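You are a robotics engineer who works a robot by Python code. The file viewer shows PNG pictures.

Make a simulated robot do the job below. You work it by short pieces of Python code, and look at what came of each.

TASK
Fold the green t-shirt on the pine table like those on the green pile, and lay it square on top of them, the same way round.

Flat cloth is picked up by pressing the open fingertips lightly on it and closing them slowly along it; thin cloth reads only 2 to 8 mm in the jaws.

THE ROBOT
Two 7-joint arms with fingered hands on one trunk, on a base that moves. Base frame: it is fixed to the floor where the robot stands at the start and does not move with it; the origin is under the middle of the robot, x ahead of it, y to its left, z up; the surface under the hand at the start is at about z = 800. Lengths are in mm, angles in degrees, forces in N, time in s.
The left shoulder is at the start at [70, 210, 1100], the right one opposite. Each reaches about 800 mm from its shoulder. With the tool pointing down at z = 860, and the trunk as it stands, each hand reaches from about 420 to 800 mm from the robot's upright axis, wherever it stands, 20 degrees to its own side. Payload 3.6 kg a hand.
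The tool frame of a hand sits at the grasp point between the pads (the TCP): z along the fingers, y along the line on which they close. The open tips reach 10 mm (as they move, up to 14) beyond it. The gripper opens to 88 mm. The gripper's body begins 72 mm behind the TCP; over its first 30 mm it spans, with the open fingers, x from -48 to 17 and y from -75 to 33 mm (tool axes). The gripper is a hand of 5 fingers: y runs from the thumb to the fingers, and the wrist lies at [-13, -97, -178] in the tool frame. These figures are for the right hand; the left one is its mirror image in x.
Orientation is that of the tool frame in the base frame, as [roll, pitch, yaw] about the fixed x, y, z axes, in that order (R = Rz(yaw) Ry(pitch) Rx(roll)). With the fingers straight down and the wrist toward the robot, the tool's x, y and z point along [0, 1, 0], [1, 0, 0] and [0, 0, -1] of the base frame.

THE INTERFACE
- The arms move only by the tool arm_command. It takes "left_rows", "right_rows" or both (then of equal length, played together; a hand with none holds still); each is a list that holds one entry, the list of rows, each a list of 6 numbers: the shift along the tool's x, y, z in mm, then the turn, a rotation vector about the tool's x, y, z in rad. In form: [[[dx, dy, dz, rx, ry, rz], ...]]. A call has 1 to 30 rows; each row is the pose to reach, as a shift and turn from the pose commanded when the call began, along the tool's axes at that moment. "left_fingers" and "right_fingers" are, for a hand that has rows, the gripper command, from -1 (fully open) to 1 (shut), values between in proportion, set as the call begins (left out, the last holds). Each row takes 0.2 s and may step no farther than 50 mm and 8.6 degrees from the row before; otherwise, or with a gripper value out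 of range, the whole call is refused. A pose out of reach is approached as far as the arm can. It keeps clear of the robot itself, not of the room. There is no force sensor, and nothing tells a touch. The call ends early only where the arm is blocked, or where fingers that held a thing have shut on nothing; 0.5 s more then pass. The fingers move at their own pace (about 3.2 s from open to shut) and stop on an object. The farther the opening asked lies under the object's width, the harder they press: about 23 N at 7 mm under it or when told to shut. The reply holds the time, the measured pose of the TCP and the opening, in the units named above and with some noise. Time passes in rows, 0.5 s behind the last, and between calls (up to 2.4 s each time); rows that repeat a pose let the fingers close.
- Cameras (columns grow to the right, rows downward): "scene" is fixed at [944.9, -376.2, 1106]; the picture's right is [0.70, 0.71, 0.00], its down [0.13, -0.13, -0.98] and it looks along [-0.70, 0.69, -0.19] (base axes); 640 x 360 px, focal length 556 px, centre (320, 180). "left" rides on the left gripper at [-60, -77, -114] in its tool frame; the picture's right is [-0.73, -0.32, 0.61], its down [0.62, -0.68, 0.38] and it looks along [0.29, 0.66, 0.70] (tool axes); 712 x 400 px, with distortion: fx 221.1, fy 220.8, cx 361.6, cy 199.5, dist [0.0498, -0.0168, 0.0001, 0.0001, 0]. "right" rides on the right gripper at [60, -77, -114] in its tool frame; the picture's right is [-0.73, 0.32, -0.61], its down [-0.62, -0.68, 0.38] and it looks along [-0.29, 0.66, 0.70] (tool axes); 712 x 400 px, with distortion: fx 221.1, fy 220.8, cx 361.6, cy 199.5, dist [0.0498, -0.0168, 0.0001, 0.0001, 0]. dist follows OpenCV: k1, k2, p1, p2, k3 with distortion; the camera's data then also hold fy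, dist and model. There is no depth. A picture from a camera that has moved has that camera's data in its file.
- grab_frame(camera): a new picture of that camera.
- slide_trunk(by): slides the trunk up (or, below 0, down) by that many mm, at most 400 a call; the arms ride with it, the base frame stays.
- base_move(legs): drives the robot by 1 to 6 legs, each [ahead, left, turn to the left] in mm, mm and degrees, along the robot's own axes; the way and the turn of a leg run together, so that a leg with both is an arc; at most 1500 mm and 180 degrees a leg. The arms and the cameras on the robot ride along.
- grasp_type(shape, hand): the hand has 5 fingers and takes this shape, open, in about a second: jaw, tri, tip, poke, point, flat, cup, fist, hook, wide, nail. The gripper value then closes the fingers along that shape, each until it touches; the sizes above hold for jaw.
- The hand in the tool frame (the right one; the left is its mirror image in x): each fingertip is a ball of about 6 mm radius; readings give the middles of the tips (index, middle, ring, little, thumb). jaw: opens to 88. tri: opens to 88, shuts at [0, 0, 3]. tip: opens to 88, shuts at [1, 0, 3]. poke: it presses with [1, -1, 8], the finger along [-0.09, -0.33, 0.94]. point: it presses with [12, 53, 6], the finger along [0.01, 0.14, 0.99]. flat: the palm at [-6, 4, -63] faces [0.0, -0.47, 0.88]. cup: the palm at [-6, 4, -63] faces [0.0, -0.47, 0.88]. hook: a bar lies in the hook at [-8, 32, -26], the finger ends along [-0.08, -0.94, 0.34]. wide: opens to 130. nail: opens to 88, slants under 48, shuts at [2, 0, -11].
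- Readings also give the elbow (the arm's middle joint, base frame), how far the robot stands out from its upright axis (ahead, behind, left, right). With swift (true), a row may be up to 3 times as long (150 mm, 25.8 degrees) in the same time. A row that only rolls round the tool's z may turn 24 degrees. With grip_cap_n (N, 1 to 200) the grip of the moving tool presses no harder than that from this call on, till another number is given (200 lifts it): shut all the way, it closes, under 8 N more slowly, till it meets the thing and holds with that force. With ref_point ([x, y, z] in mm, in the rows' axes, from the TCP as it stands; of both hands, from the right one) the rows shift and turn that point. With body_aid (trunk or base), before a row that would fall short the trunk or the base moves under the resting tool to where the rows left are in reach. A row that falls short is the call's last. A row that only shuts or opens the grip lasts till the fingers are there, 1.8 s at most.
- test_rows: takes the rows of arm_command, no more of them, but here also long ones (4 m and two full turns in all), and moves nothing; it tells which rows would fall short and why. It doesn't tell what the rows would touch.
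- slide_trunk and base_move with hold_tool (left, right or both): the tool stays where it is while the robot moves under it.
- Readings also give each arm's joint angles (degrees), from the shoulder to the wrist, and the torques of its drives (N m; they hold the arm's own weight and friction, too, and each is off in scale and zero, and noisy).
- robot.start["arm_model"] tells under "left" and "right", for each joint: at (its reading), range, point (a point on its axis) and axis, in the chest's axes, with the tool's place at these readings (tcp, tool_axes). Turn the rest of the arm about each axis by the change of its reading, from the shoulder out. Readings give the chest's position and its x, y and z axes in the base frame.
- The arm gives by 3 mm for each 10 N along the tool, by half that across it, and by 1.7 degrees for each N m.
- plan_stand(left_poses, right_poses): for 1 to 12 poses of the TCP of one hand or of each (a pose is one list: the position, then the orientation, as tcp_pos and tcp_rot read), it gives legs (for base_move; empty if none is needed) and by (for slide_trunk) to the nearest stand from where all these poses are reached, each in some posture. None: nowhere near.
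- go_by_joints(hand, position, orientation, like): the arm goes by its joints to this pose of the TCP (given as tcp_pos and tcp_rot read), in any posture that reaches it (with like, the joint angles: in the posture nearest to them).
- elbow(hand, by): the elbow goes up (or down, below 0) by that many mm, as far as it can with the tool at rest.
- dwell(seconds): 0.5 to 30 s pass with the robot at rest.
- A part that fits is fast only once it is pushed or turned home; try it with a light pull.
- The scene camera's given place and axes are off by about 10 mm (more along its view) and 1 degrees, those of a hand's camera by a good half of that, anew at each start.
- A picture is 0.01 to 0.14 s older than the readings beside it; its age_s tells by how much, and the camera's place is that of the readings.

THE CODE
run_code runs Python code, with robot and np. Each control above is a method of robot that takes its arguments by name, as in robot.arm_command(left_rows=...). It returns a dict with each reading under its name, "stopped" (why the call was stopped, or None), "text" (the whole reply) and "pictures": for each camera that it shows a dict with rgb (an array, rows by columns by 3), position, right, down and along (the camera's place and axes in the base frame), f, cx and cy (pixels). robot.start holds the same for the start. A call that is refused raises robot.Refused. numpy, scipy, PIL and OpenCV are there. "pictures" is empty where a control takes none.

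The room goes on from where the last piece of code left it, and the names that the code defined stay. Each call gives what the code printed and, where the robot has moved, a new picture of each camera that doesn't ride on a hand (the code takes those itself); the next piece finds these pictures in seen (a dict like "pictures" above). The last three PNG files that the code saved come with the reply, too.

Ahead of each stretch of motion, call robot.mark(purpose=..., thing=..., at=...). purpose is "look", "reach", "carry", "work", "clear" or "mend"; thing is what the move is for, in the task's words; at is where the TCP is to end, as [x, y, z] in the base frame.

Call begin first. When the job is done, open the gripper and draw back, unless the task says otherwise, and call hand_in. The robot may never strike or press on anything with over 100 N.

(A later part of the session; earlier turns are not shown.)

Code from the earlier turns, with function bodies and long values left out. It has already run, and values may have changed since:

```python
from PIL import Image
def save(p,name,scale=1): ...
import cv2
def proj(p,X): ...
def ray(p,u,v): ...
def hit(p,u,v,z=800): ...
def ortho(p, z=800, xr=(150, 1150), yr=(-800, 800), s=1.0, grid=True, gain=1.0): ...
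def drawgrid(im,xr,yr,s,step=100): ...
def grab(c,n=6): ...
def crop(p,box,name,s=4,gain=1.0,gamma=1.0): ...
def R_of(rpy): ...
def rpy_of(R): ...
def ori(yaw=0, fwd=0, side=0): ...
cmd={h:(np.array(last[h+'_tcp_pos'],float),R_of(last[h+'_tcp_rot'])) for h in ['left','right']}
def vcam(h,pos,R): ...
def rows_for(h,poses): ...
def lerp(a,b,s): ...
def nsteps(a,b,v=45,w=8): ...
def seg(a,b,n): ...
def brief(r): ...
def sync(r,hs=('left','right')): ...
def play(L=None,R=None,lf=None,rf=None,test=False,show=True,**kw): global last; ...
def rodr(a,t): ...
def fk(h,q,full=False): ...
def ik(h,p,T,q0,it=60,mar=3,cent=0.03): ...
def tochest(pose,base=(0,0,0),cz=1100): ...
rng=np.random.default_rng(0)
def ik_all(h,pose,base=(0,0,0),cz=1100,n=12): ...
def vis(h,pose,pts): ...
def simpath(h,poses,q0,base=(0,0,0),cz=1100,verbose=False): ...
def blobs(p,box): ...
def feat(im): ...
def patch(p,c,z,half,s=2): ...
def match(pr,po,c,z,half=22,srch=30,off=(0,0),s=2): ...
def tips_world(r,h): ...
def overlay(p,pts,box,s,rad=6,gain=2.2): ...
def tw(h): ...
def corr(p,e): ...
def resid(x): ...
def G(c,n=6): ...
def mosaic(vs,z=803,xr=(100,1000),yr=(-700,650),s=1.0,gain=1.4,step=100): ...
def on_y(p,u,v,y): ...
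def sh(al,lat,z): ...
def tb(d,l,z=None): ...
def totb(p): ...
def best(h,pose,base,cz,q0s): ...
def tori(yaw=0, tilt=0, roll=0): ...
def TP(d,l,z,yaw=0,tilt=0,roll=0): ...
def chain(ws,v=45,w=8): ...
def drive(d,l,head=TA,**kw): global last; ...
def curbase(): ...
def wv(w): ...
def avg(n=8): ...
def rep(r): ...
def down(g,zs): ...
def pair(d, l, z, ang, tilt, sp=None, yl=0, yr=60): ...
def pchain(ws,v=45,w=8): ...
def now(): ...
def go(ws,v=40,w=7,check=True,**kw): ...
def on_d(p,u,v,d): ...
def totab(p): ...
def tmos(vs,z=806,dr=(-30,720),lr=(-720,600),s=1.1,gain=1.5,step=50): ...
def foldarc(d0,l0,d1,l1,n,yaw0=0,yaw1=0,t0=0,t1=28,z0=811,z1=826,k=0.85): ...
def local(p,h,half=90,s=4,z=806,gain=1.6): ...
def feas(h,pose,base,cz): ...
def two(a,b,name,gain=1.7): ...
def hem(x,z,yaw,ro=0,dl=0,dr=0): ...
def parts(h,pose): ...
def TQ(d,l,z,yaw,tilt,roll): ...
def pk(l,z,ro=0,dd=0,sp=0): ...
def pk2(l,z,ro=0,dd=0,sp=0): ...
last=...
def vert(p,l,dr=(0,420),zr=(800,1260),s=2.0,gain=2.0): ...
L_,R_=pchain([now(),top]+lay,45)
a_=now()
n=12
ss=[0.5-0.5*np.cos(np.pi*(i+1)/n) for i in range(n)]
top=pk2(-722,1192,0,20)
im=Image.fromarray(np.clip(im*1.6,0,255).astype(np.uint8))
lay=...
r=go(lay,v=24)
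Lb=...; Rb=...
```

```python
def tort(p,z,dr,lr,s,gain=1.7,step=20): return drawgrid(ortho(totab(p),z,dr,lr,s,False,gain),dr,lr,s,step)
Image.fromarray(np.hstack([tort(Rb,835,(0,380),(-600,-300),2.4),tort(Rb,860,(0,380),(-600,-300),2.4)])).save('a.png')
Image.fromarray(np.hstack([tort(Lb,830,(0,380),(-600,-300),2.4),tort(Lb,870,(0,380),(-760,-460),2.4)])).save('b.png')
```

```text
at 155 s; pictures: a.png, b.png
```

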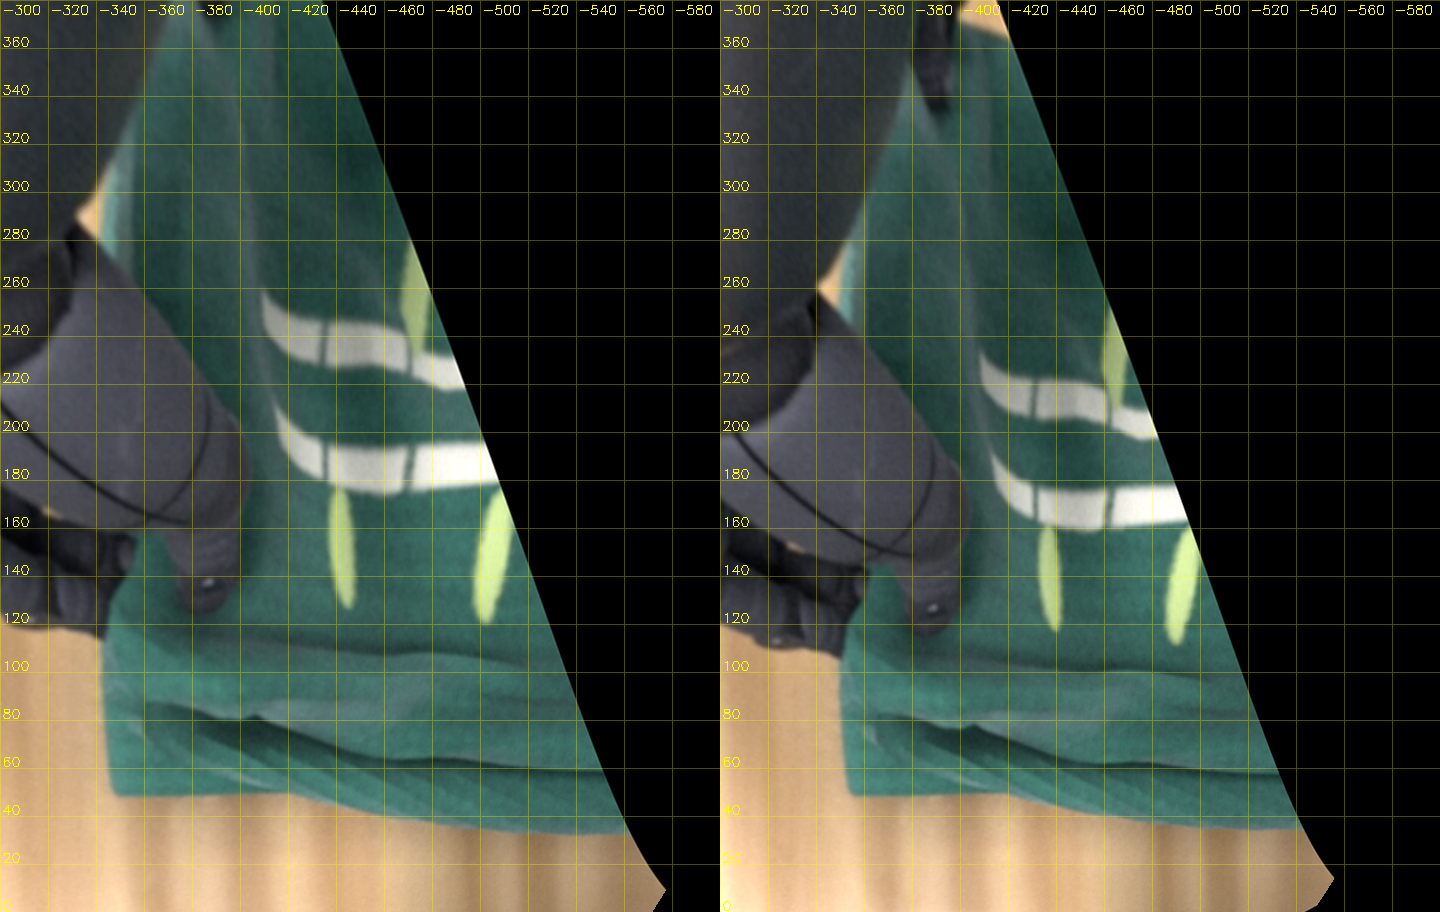

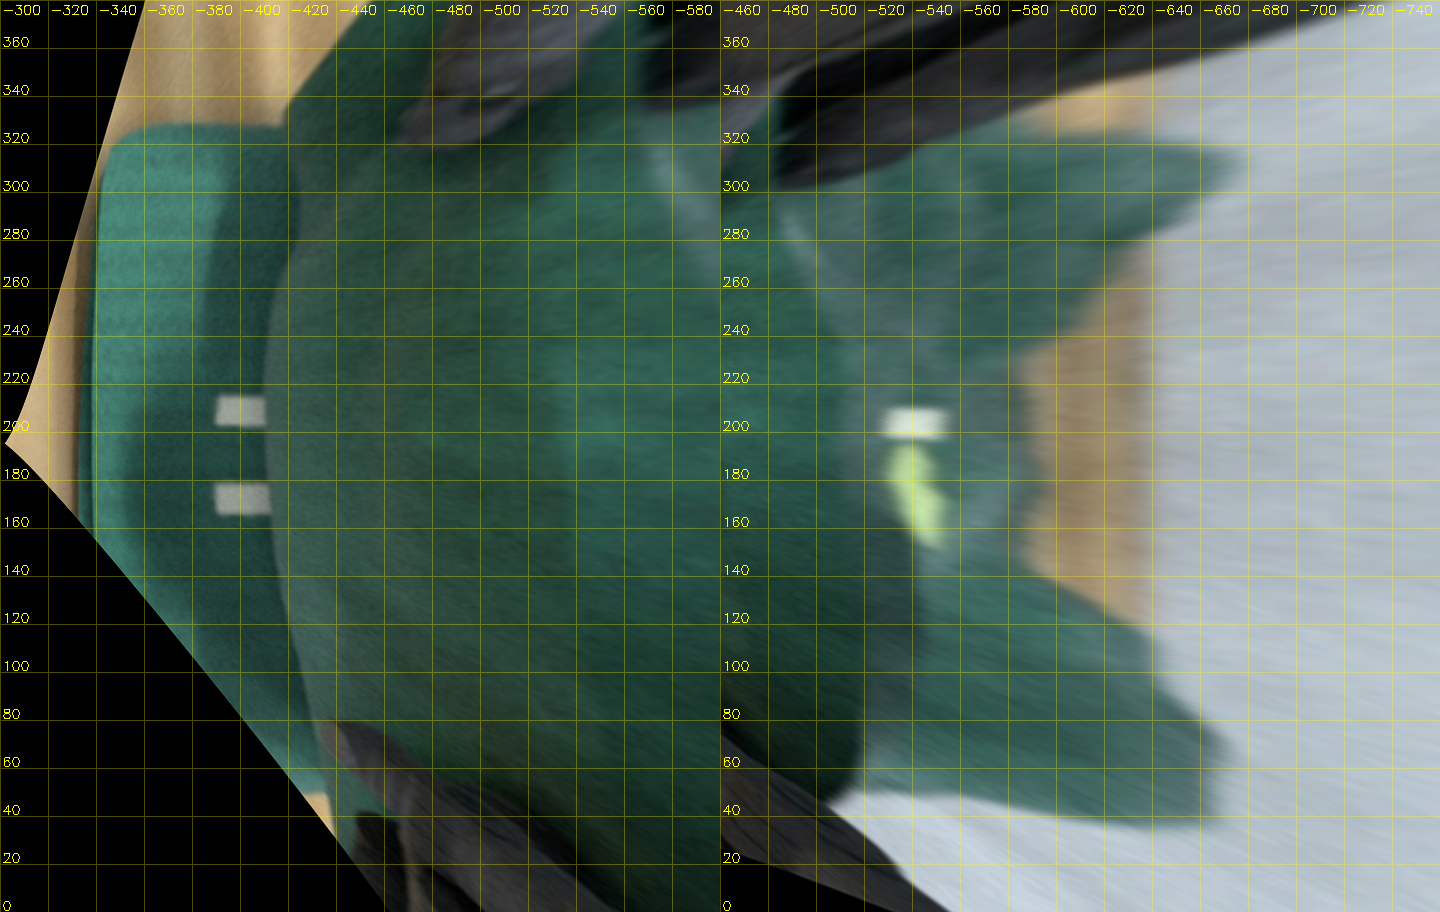

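```python
ws=[pk2(-378,892,-29,22,1),pk2(-369,876,-30,23,2),pk2(-365,866,-30,23,2)]
r=play(L=[w[0] for w in ws],R=[w[1] for w in ws],show=False); rep(r)
robot.mark(purpose='clear',thing='folded green t-shirt on the pile',at=[float(v) for v in tb(105,-325,960).round()])
ws=[pk2(l,z,ro,23,2) for l,z,ro in [(-365,866,-30),(-364,867,-30),(-363,868,-30),(-362,869,-30),(-361,871,-30),(-359,874,-30),(-355,882,-29),(-347,898,-27),(-337,922,-22),(-328,952,-16)]]
r=play(L=[w[0] for w in ws],R=[w[1] for w in ws],lf=wv(56),rf=wv(62))
Lb=G('left',6); Rb=G('right',6)
crop(Lb,(0,0,712,400),'a.png',2,1.7); crop(Rb,(0,0,712,400),'b.png',2,1.7)
Image.fromarray(np.hstack([tort(Lb,855,(0,380),(-720,-300),1.9),tort(Rb,855,(0,380),(-720,-300),1.9)])).save('c.png')
```

```text
left err [0.5 0.8 0.2] pos [556.9, -294.2, 866.2] w 0.0 tq [15.63, 1.68, 2.01, -1.6, 0.64, 0.13, -0.06]
    tips [[-5.1, -1.1, 2.7], [10.5, -0.4, 4.4], [23.0, -1.0, 0.6], [35.2, -0.6, -10.3], [-1.4, -15.1, 2.3]]
right err [0.6 0.3 0.4] pos [389.3, -332.5, 866.4] w 14.2 tq [10.56, -4.75, 3.99, 2.7, 0.14, 0.07, 0.03]
    tips [[5.4, 16.1, 3.1], [-9.6, 14.5, 2.0], [-22.8, 10.8, -1.1], [-36.1, 34.0, -10.4], [2.6, 0.6, -0.4]]
t 162.2 stopped None
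  left [548.3, -259.0, 952.1] [164.1, -0.1, 12.7] w 56.0 q [68.9, 43.0, -87.9, 59.9, 139.4, -64.3, -94.6] elbow [249.0, -121.0, 1195.0]
  right [380.3, -296.5, 951.9] [-163.7, -0.1, -167.2] w 61.4 q [68.1, -9.1, -89.6, 75.6, 70.1, -67.7, -6.2] elbow [408.0, -630.0, 1170.0]
  base [42.5, -575.0, 11.6] chest [44.6, -570.1, 1281.3]
at 162 s; pictures: scene, a.png, b.png, c.png
```

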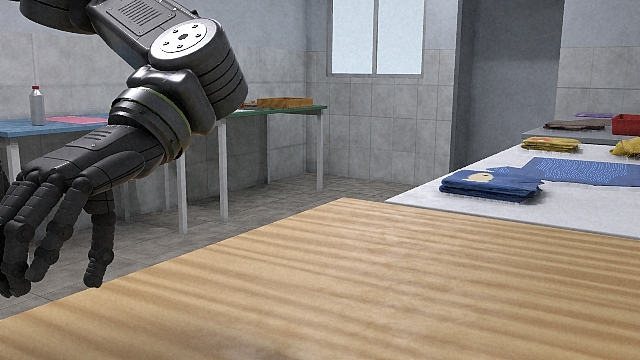

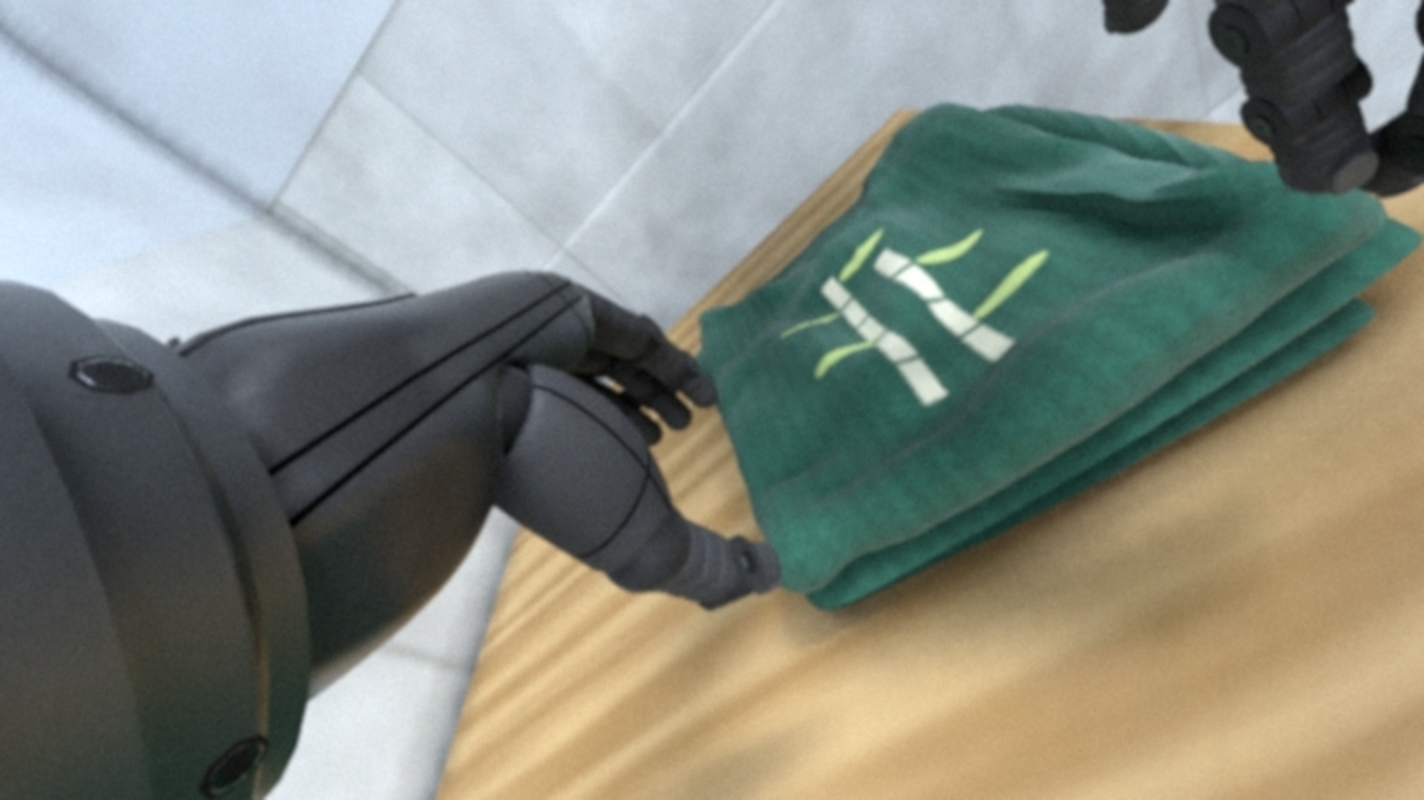

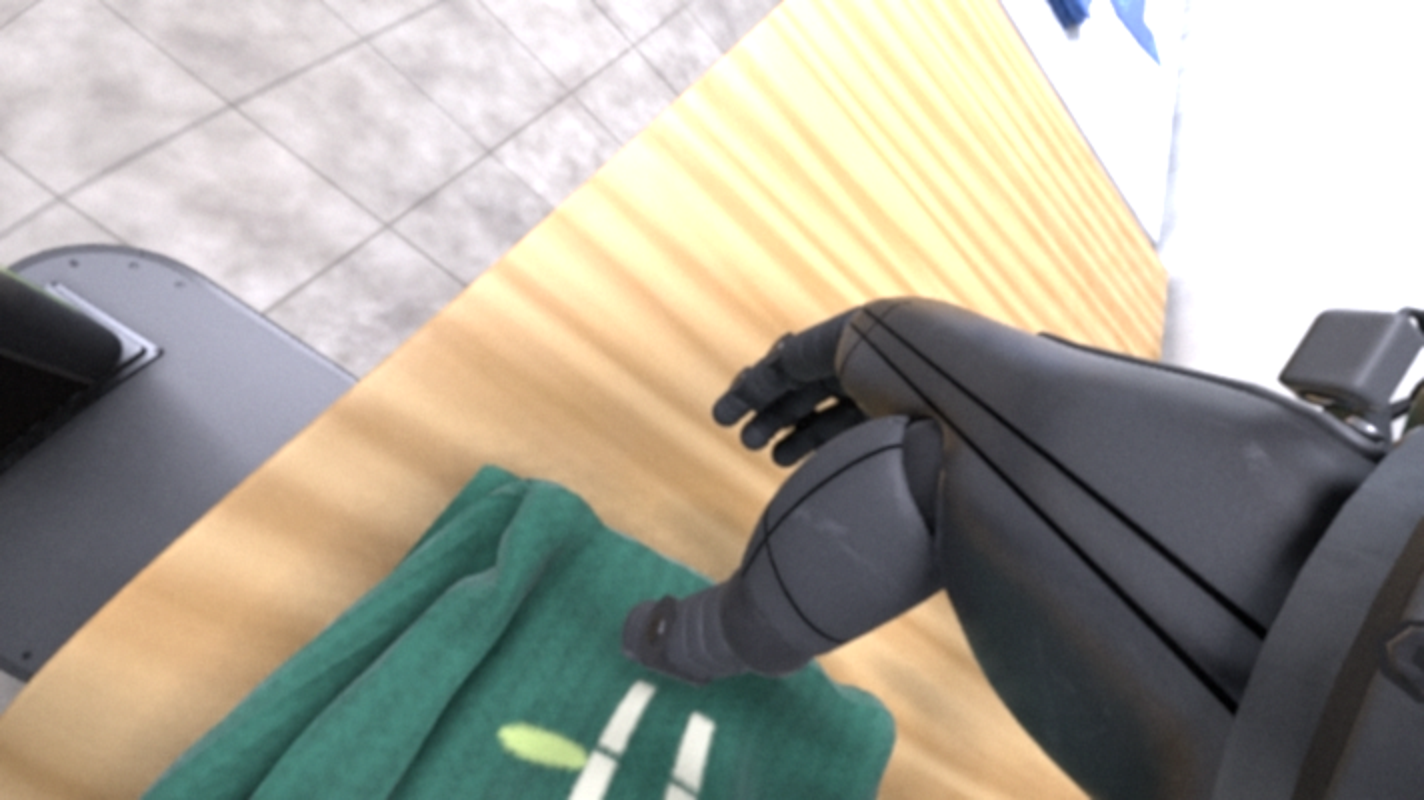

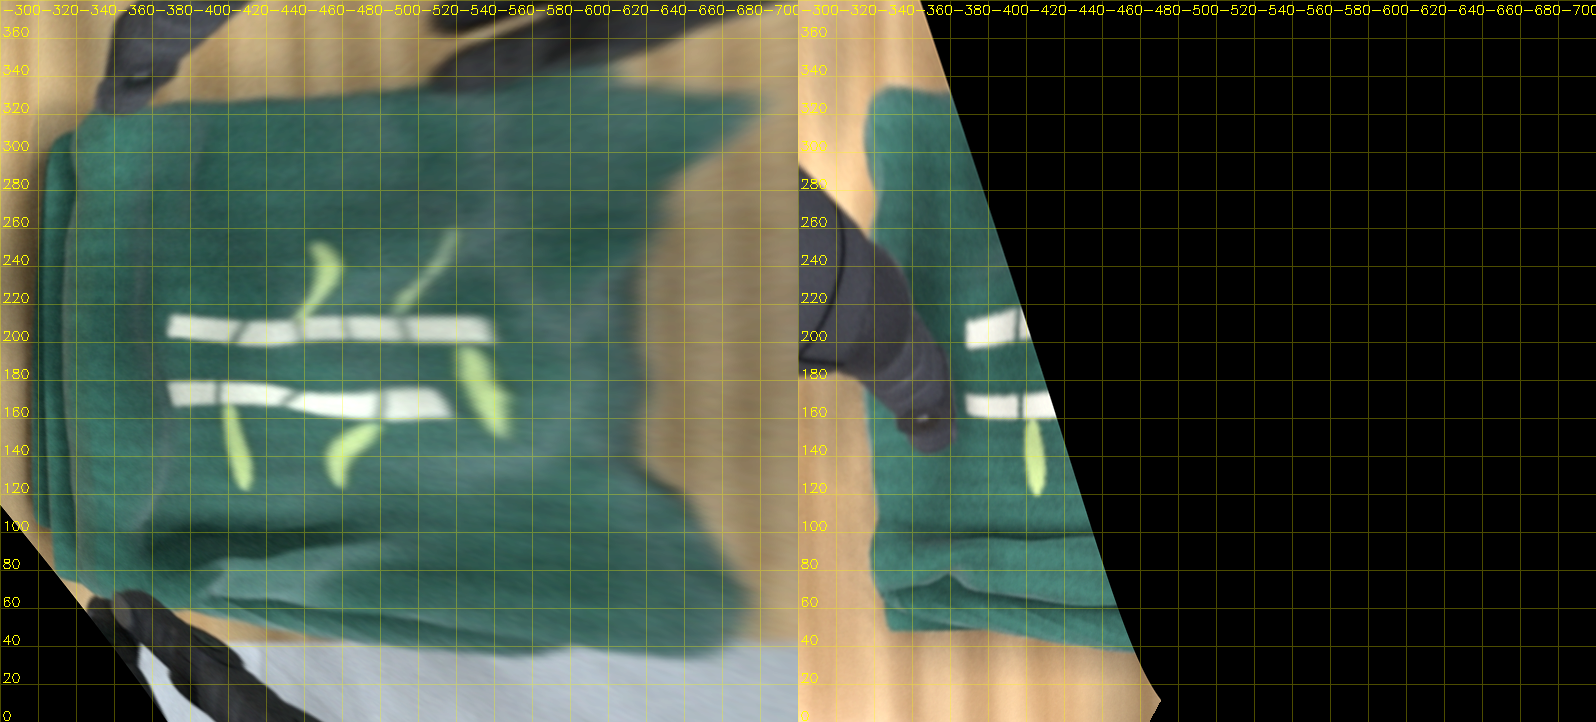

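```python
out_=np.array([tb(d,l,z) for d,l,z in [(30,-330,860),(335,-330,860),(335,-700,850),(30,-700,850)]])
pp2=np.vstack([np.linspace(out_[i],out_[(i+1)%4],6) for i in range(4)])
b,cz=curbase()
for h,yr in (('left',(-100,-30)),('right',(10,95))):
    res=[]
    for i in range(25000):
        a=(rng.uniform(0,380),rng.uniform(-850,-280),rng.uniform(1020,1150),rng.uniform(*yr),rng.uniform(-20,10),rng.uniform(-20,20))
        ps=TP(*a); v=vis(h,ps,pp2)
        if v>10: res.append((nsteps(cmd[h],ps)+ (a[2]-1000)/60,v,a))
    res.sort(key=lambda x:x[0]); n=0; print(h,len(res))
    for c,v,a in res[:150]:
        q,e,an=ik(h,*tochest(TP(*a),b,cz),last[h+'_joint angles'])
        if e<1 and an<.5:
            cp=vcam(h,*TP(*a))['position']; print(round(c,1),round(v),np.round(a),q.round(),totb(cp).round(),round(cp[2])); n+=1
            if n>7: break
```

```text
left 264
3.8 11 [ 310. -298. 1050.  -84.   -9.   -7.] [  89.   37. -105.   46.  146.  -78.  -81.] [ 259. -214.] 1163
4.3 11 [ 268. -332. 1075.  -87.    7.    4.] [ 89.  52. -93.  87. 114. -61. -59.] [ 190. -267.] 1185
4.3 15 [ 277. -281. 1077.  -88.    4.   -5.] [ 84.  54. -87.  75. 126. -70. -76.] [ 206. -197.] 1178
4.9 17 [ 199. -280. 1053.  -65.    8.   -8.] [ 78.  76. -89. 108. 115. -41. -49.] [  98. -222.] 1146
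5.0 15 [ 224. -281. 1059.  -64.   -2.   -6.] [ 83.  68. -91.  97. 117. -53. -44.] [ 139. -228.] 1171
5.1 19 [ 333. -282. 1069.  -72.  -13.    0.] [  93.   32. -110.   39.  142.  -78.  -68.] [ 278. -229.] 1198
5.2 19 [ 311. -331. 1071.  -70.  -13.    2.] [ 89.  37. -95.  58. 124. -74. -51.] [ 257. -283.] 1202
5.5 19 [ 2.590e+02 -2.870e+02  1.091e+03 -8.300e+01  6.000e+00  1.000e+00] [ 89.  59. -91.  88. 118. -64. -62.] [ 178. -221.] 1198
right 785
8.8 11 [ 215. -568. 1107.   39.   -5.  -20.] [ 105.   25. -104.  103.   79.  -69.   37.] [ 127. -532.] 1223
9.5 11 [ 148. -532. 1150.   43.    4.  -20.] [ 118.   21. -107.  118.   79.  -68.   52.] [  45. -502.] 1255
10.1 21 [ 217. -598. 1125.   35.  -12.  -17.] [ 107.   29. -104.  100.   89.  -70.   32.] [ 145. -560.] 1251
10.1 10 [ 245. -653. 1066.   43.  -11.   -7.] [ 83.  41. -85.  96.  83. -67.  11.] [ 172. -648.] 1197
10.2 16 [ 2.040e+02 -6.070e+02  1.131e+03  6.300e+01  1.000e+00 -1.700e+01] [ 99.  37. -93. 107.  87. -69.   5.] [ 115. -613.] 1252
10.2 21 [ 176. -699. 1073.   32.   -4.    3.] [ 71.  63. -74. 123.  70. -60.  30.] [  88. -697.] 1194
10.3 16 [ 263. -580. 1138.   45.  -13.  -18.] [ 104.   21. -101.   81.   99.  -72.    9.] [ 195. -558.] 1270
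10.3 16 [ 166. -708. 1078.   45.    3.    0.] [ 70.  67. -74. 126.  72. -55.  14.] [  64. -721.] 1187
at 162 s; pictures: none, as the robot has not moved
```

```python
robot.mark(purpose='look',thing='folded green t-shirt on the pile',at=[float(v) for v in tb(170,-710,1080).round()])
r=go([(TP(268,-325,1085,-87,5,3),TP(170,-712,1080,36,-2,2))],v=45,w=8,lf=-1.0,rf=-1.0)
if r:
    Lc=G('left',8); Rc=G('right',8)
    crop(Lc,(330,0,712,330),'a.png',3.4,1.7); crop(Rc,(0,20,400,400),'b.png',3.2,1.7)
    Image.fromarray(np.hstack([tort(Lc,855,(0,380),(-730,-310),1.9),tort(Rc,855,(0,380),(-730,-310),1.9)])).save('c.png')
```

```text
t 165.5 stopped None
  left [537.8, -258.5, 1085.1] [-177.4, -5.1, 16.0] w 87.1 q [91.8, 51.7, -94.9, 86.4, 117.7, -62.7, -60.4] elbow [227.0, -90.0, 1286.0]
  right [527.1, -658.8, 1080.4] [-179.5, -2.9, 138.7] w 85.7 q [67.6, 67.9, -69.0, 125.7, 72.6, -59.7, 22.8] elbow [342.0, -1004.0, 1238.0]
  base [42.5, -575.0, 11.6] chest [44.4, -572.3, 1281.7]
at 165 s; pictures: scene, a.png, b.png, c.png
```

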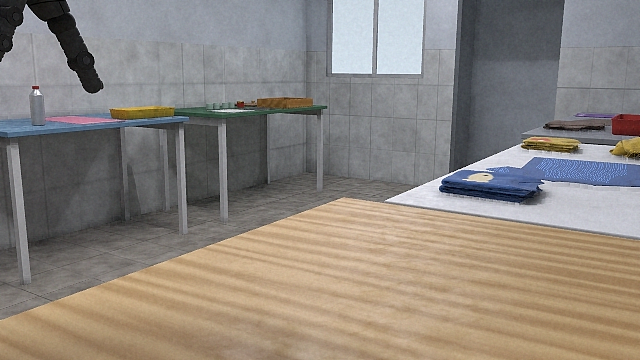

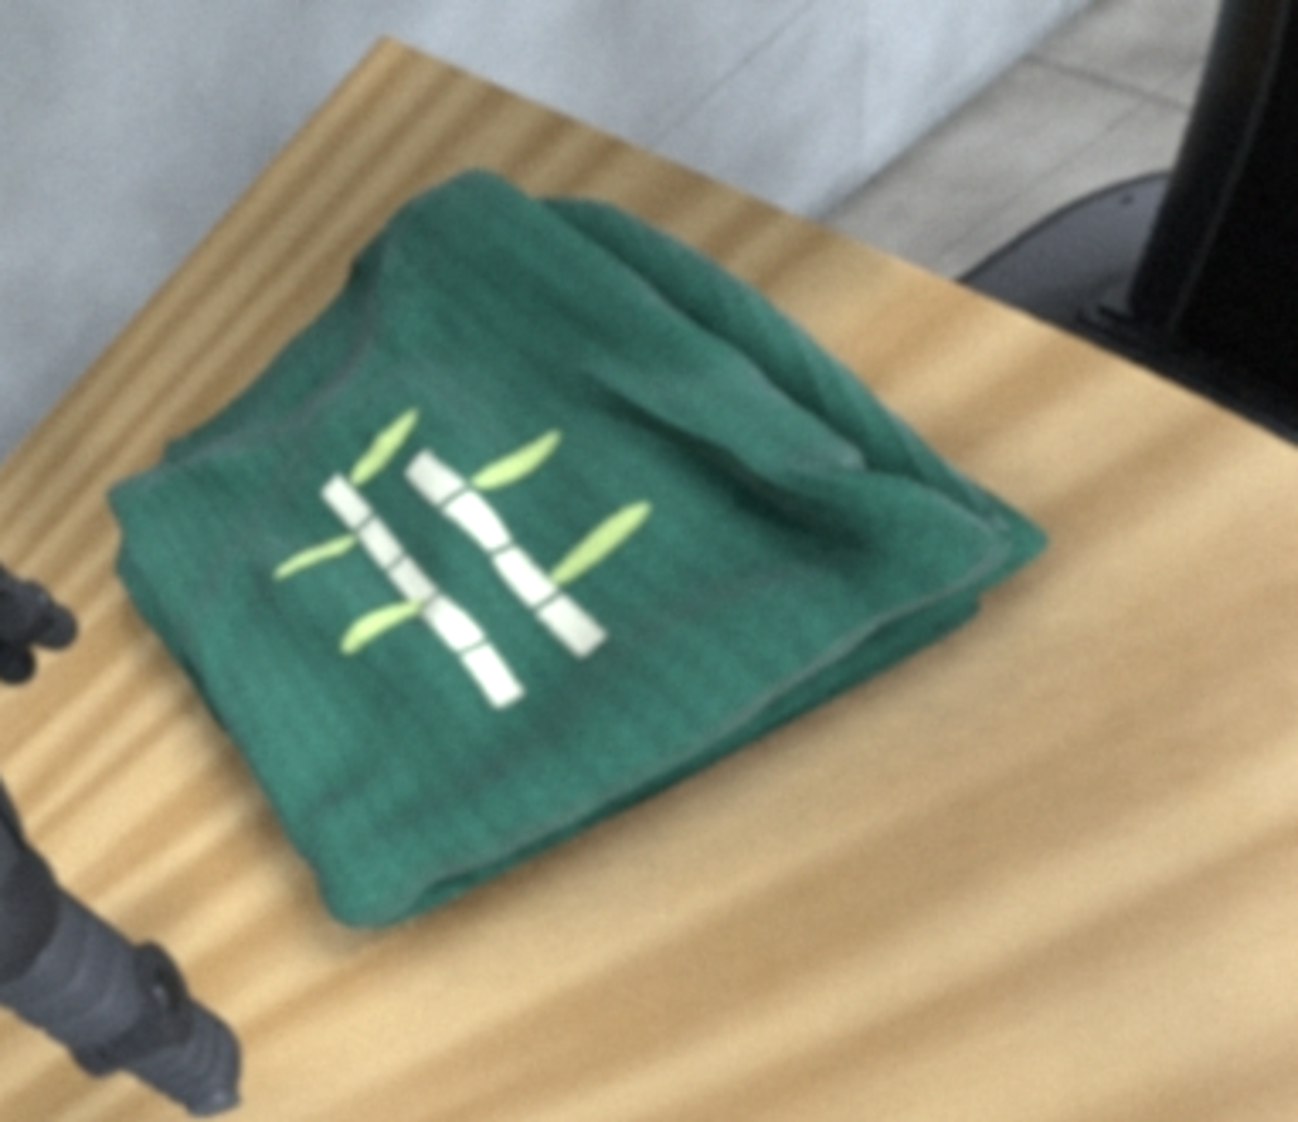

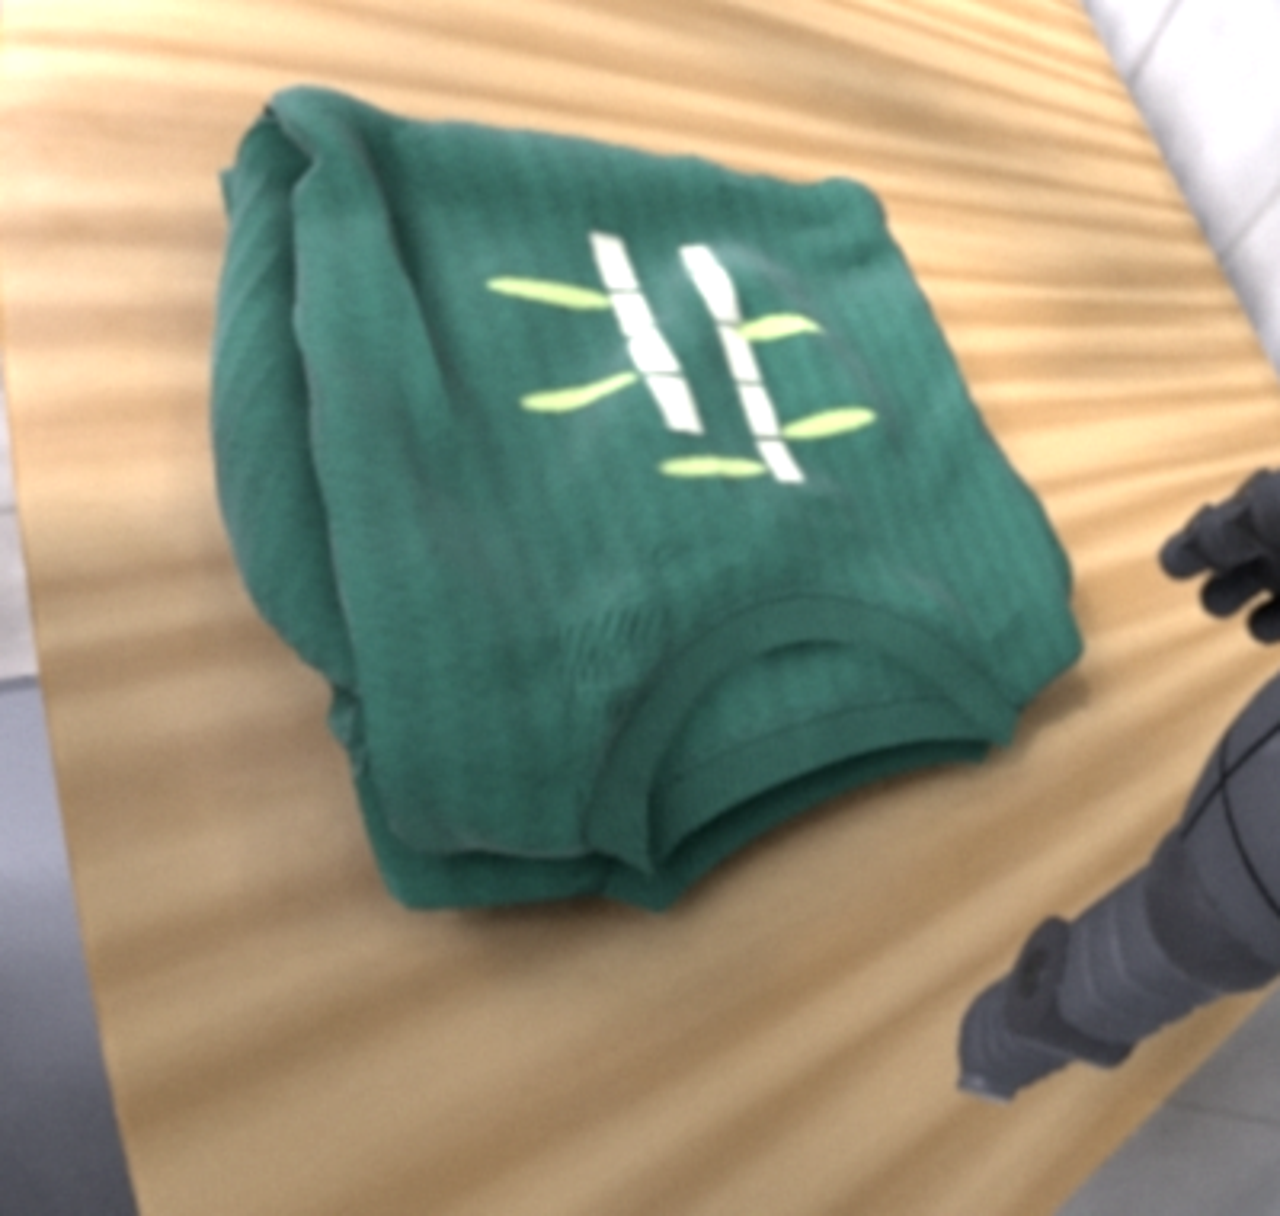

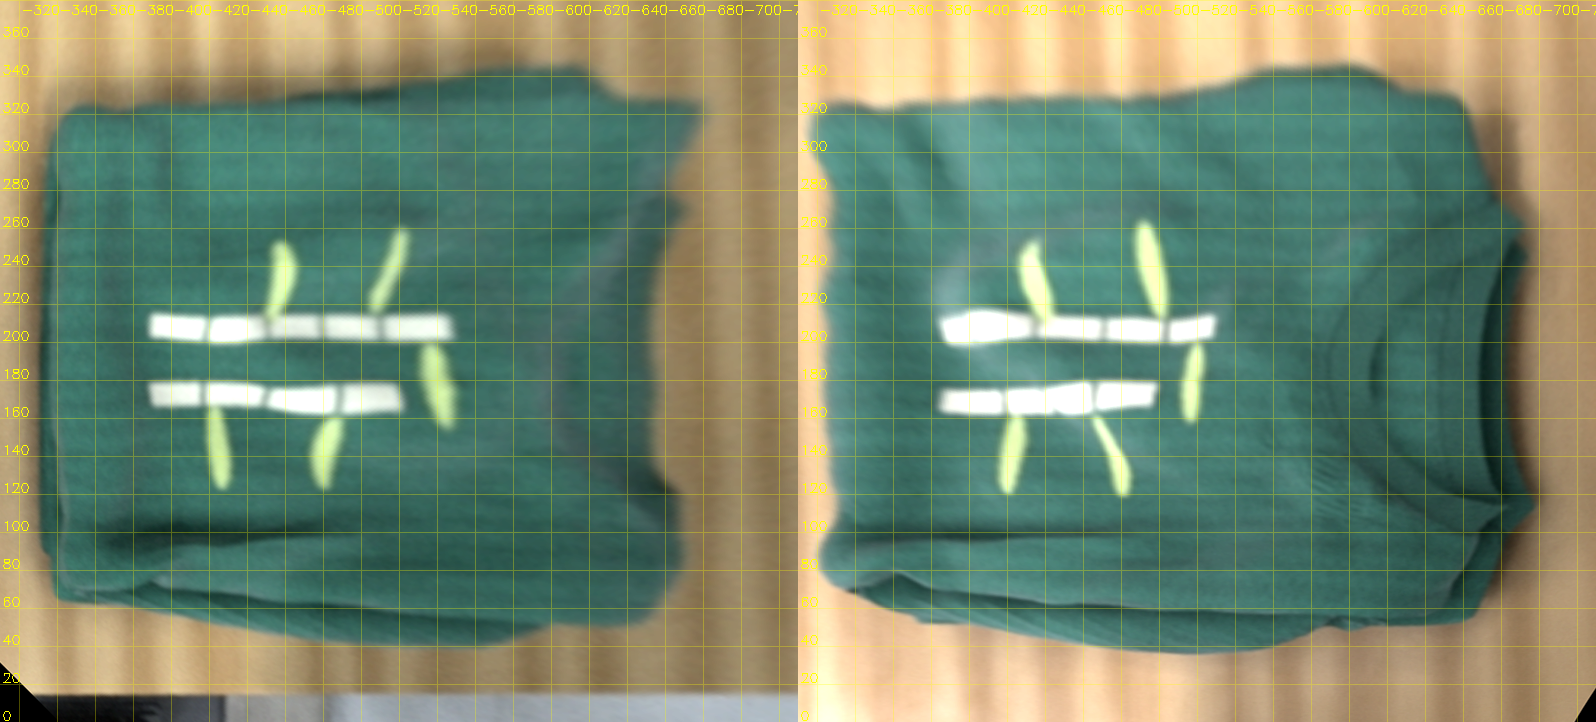

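```python
def tri(pa,ua,pb,ub):
    da=ray(pa,*ua); db=ray(pb,*ub); A=np.array([da,-db]).T
    t=np.linalg.lstsq(A,pb['position']-pa['position'],rcond=None)[0]
    Xa=pa['position']+t[0]*da; Xb=pb['position']+t[1]*db; X=(Xa+Xb)/2
    return np.r_[totb(X),X[2]].round(),round(float(np.linalg.norm(Xa-Xb)),1)
fl=lambda x,y:(330+x/3.4,y/3.4); fr=lambda x,y:(x/3.2,20+y/3.2)
for nm,a,b_ in [('long stalk foot',(512,700),(694,247)),('short stalk foot',(595,648),(602,236)),('long stalk top',(331,483),(792,482)),('short stalk top',(414,460),(687,432)),
    ('leaf near 1',(648,505),(488,284)),('leaf near 2',(558,432),(522,403)),('leaf far 1',(343,652),(822,330)),('leaf far 2',(276,577),(874,415)),
    ('far shoulder',(108,494),(1082,655)),('far neck point',(168,446),(1012,740)),('near neck point',(352,270),(650,872)),('near shoulder',(478,172),(405,835)),('near fold corner',(990,540),(290,100)),('far fold corner',(360,900),(865,195))]:
    print(nm,*tri(Lc,fl(*a),Rc,fr(*b_)))
# overlay of the pile's first outline
pl=np.array([(50,-345),(50,-660),(100,-668),(114,-686),(185,-670),(255,-682),(275,-668),(328,-655),(323,-348),(185,-338)])
im=tort(Rc,858,(0,380),(-730,-310),2.4,step=50)
cv2.polylines(im,[np.array([((-310-l)*2.4,(380-d)*2.4) for d,l in pl],np.int32)],True,(255,0,0),1)
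Image.fromarray(im).save('a.png')
```

```text
long stalk foot [ 207. -388.  855.] 2.0
short stalk foot [ 171. -387.  855.] 4.6
long stalk top [ 206. -536.  865.] 1.7
short stalk top [ 171. -508.  869.] 2.8
leaf near 1 [ 122. -424.  858.] 3.4
leaf near 2 [ 121. -481.  853.] 3.0
leaf far 1 [ 250. -447.  868.] 3.0
leaf far 2 [ 255. -505.  873.] 2.1
far shoulder [ 320. -662.  864.] 0.3
far neck point [ 275. -689.  835.] 1.5
near neck point [ 118. -682.  835.] 4.8
near shoulder [  56. -642.  855.] 5.1
near fold corner [  77. -345.  867.] 0.9
far fold corner [ 306. -346.  870.] 3.2
at 165 s; pictures: a.png
```

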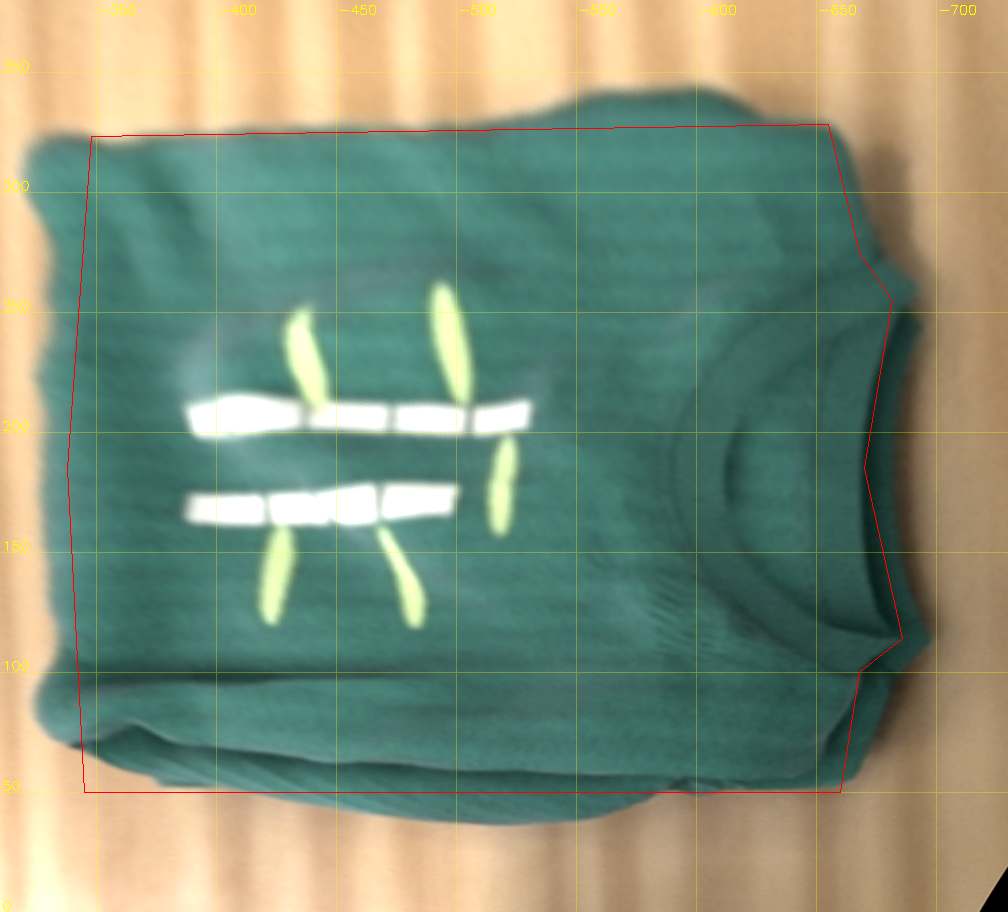

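Request:
hand_in()

```text
Handed in.
```

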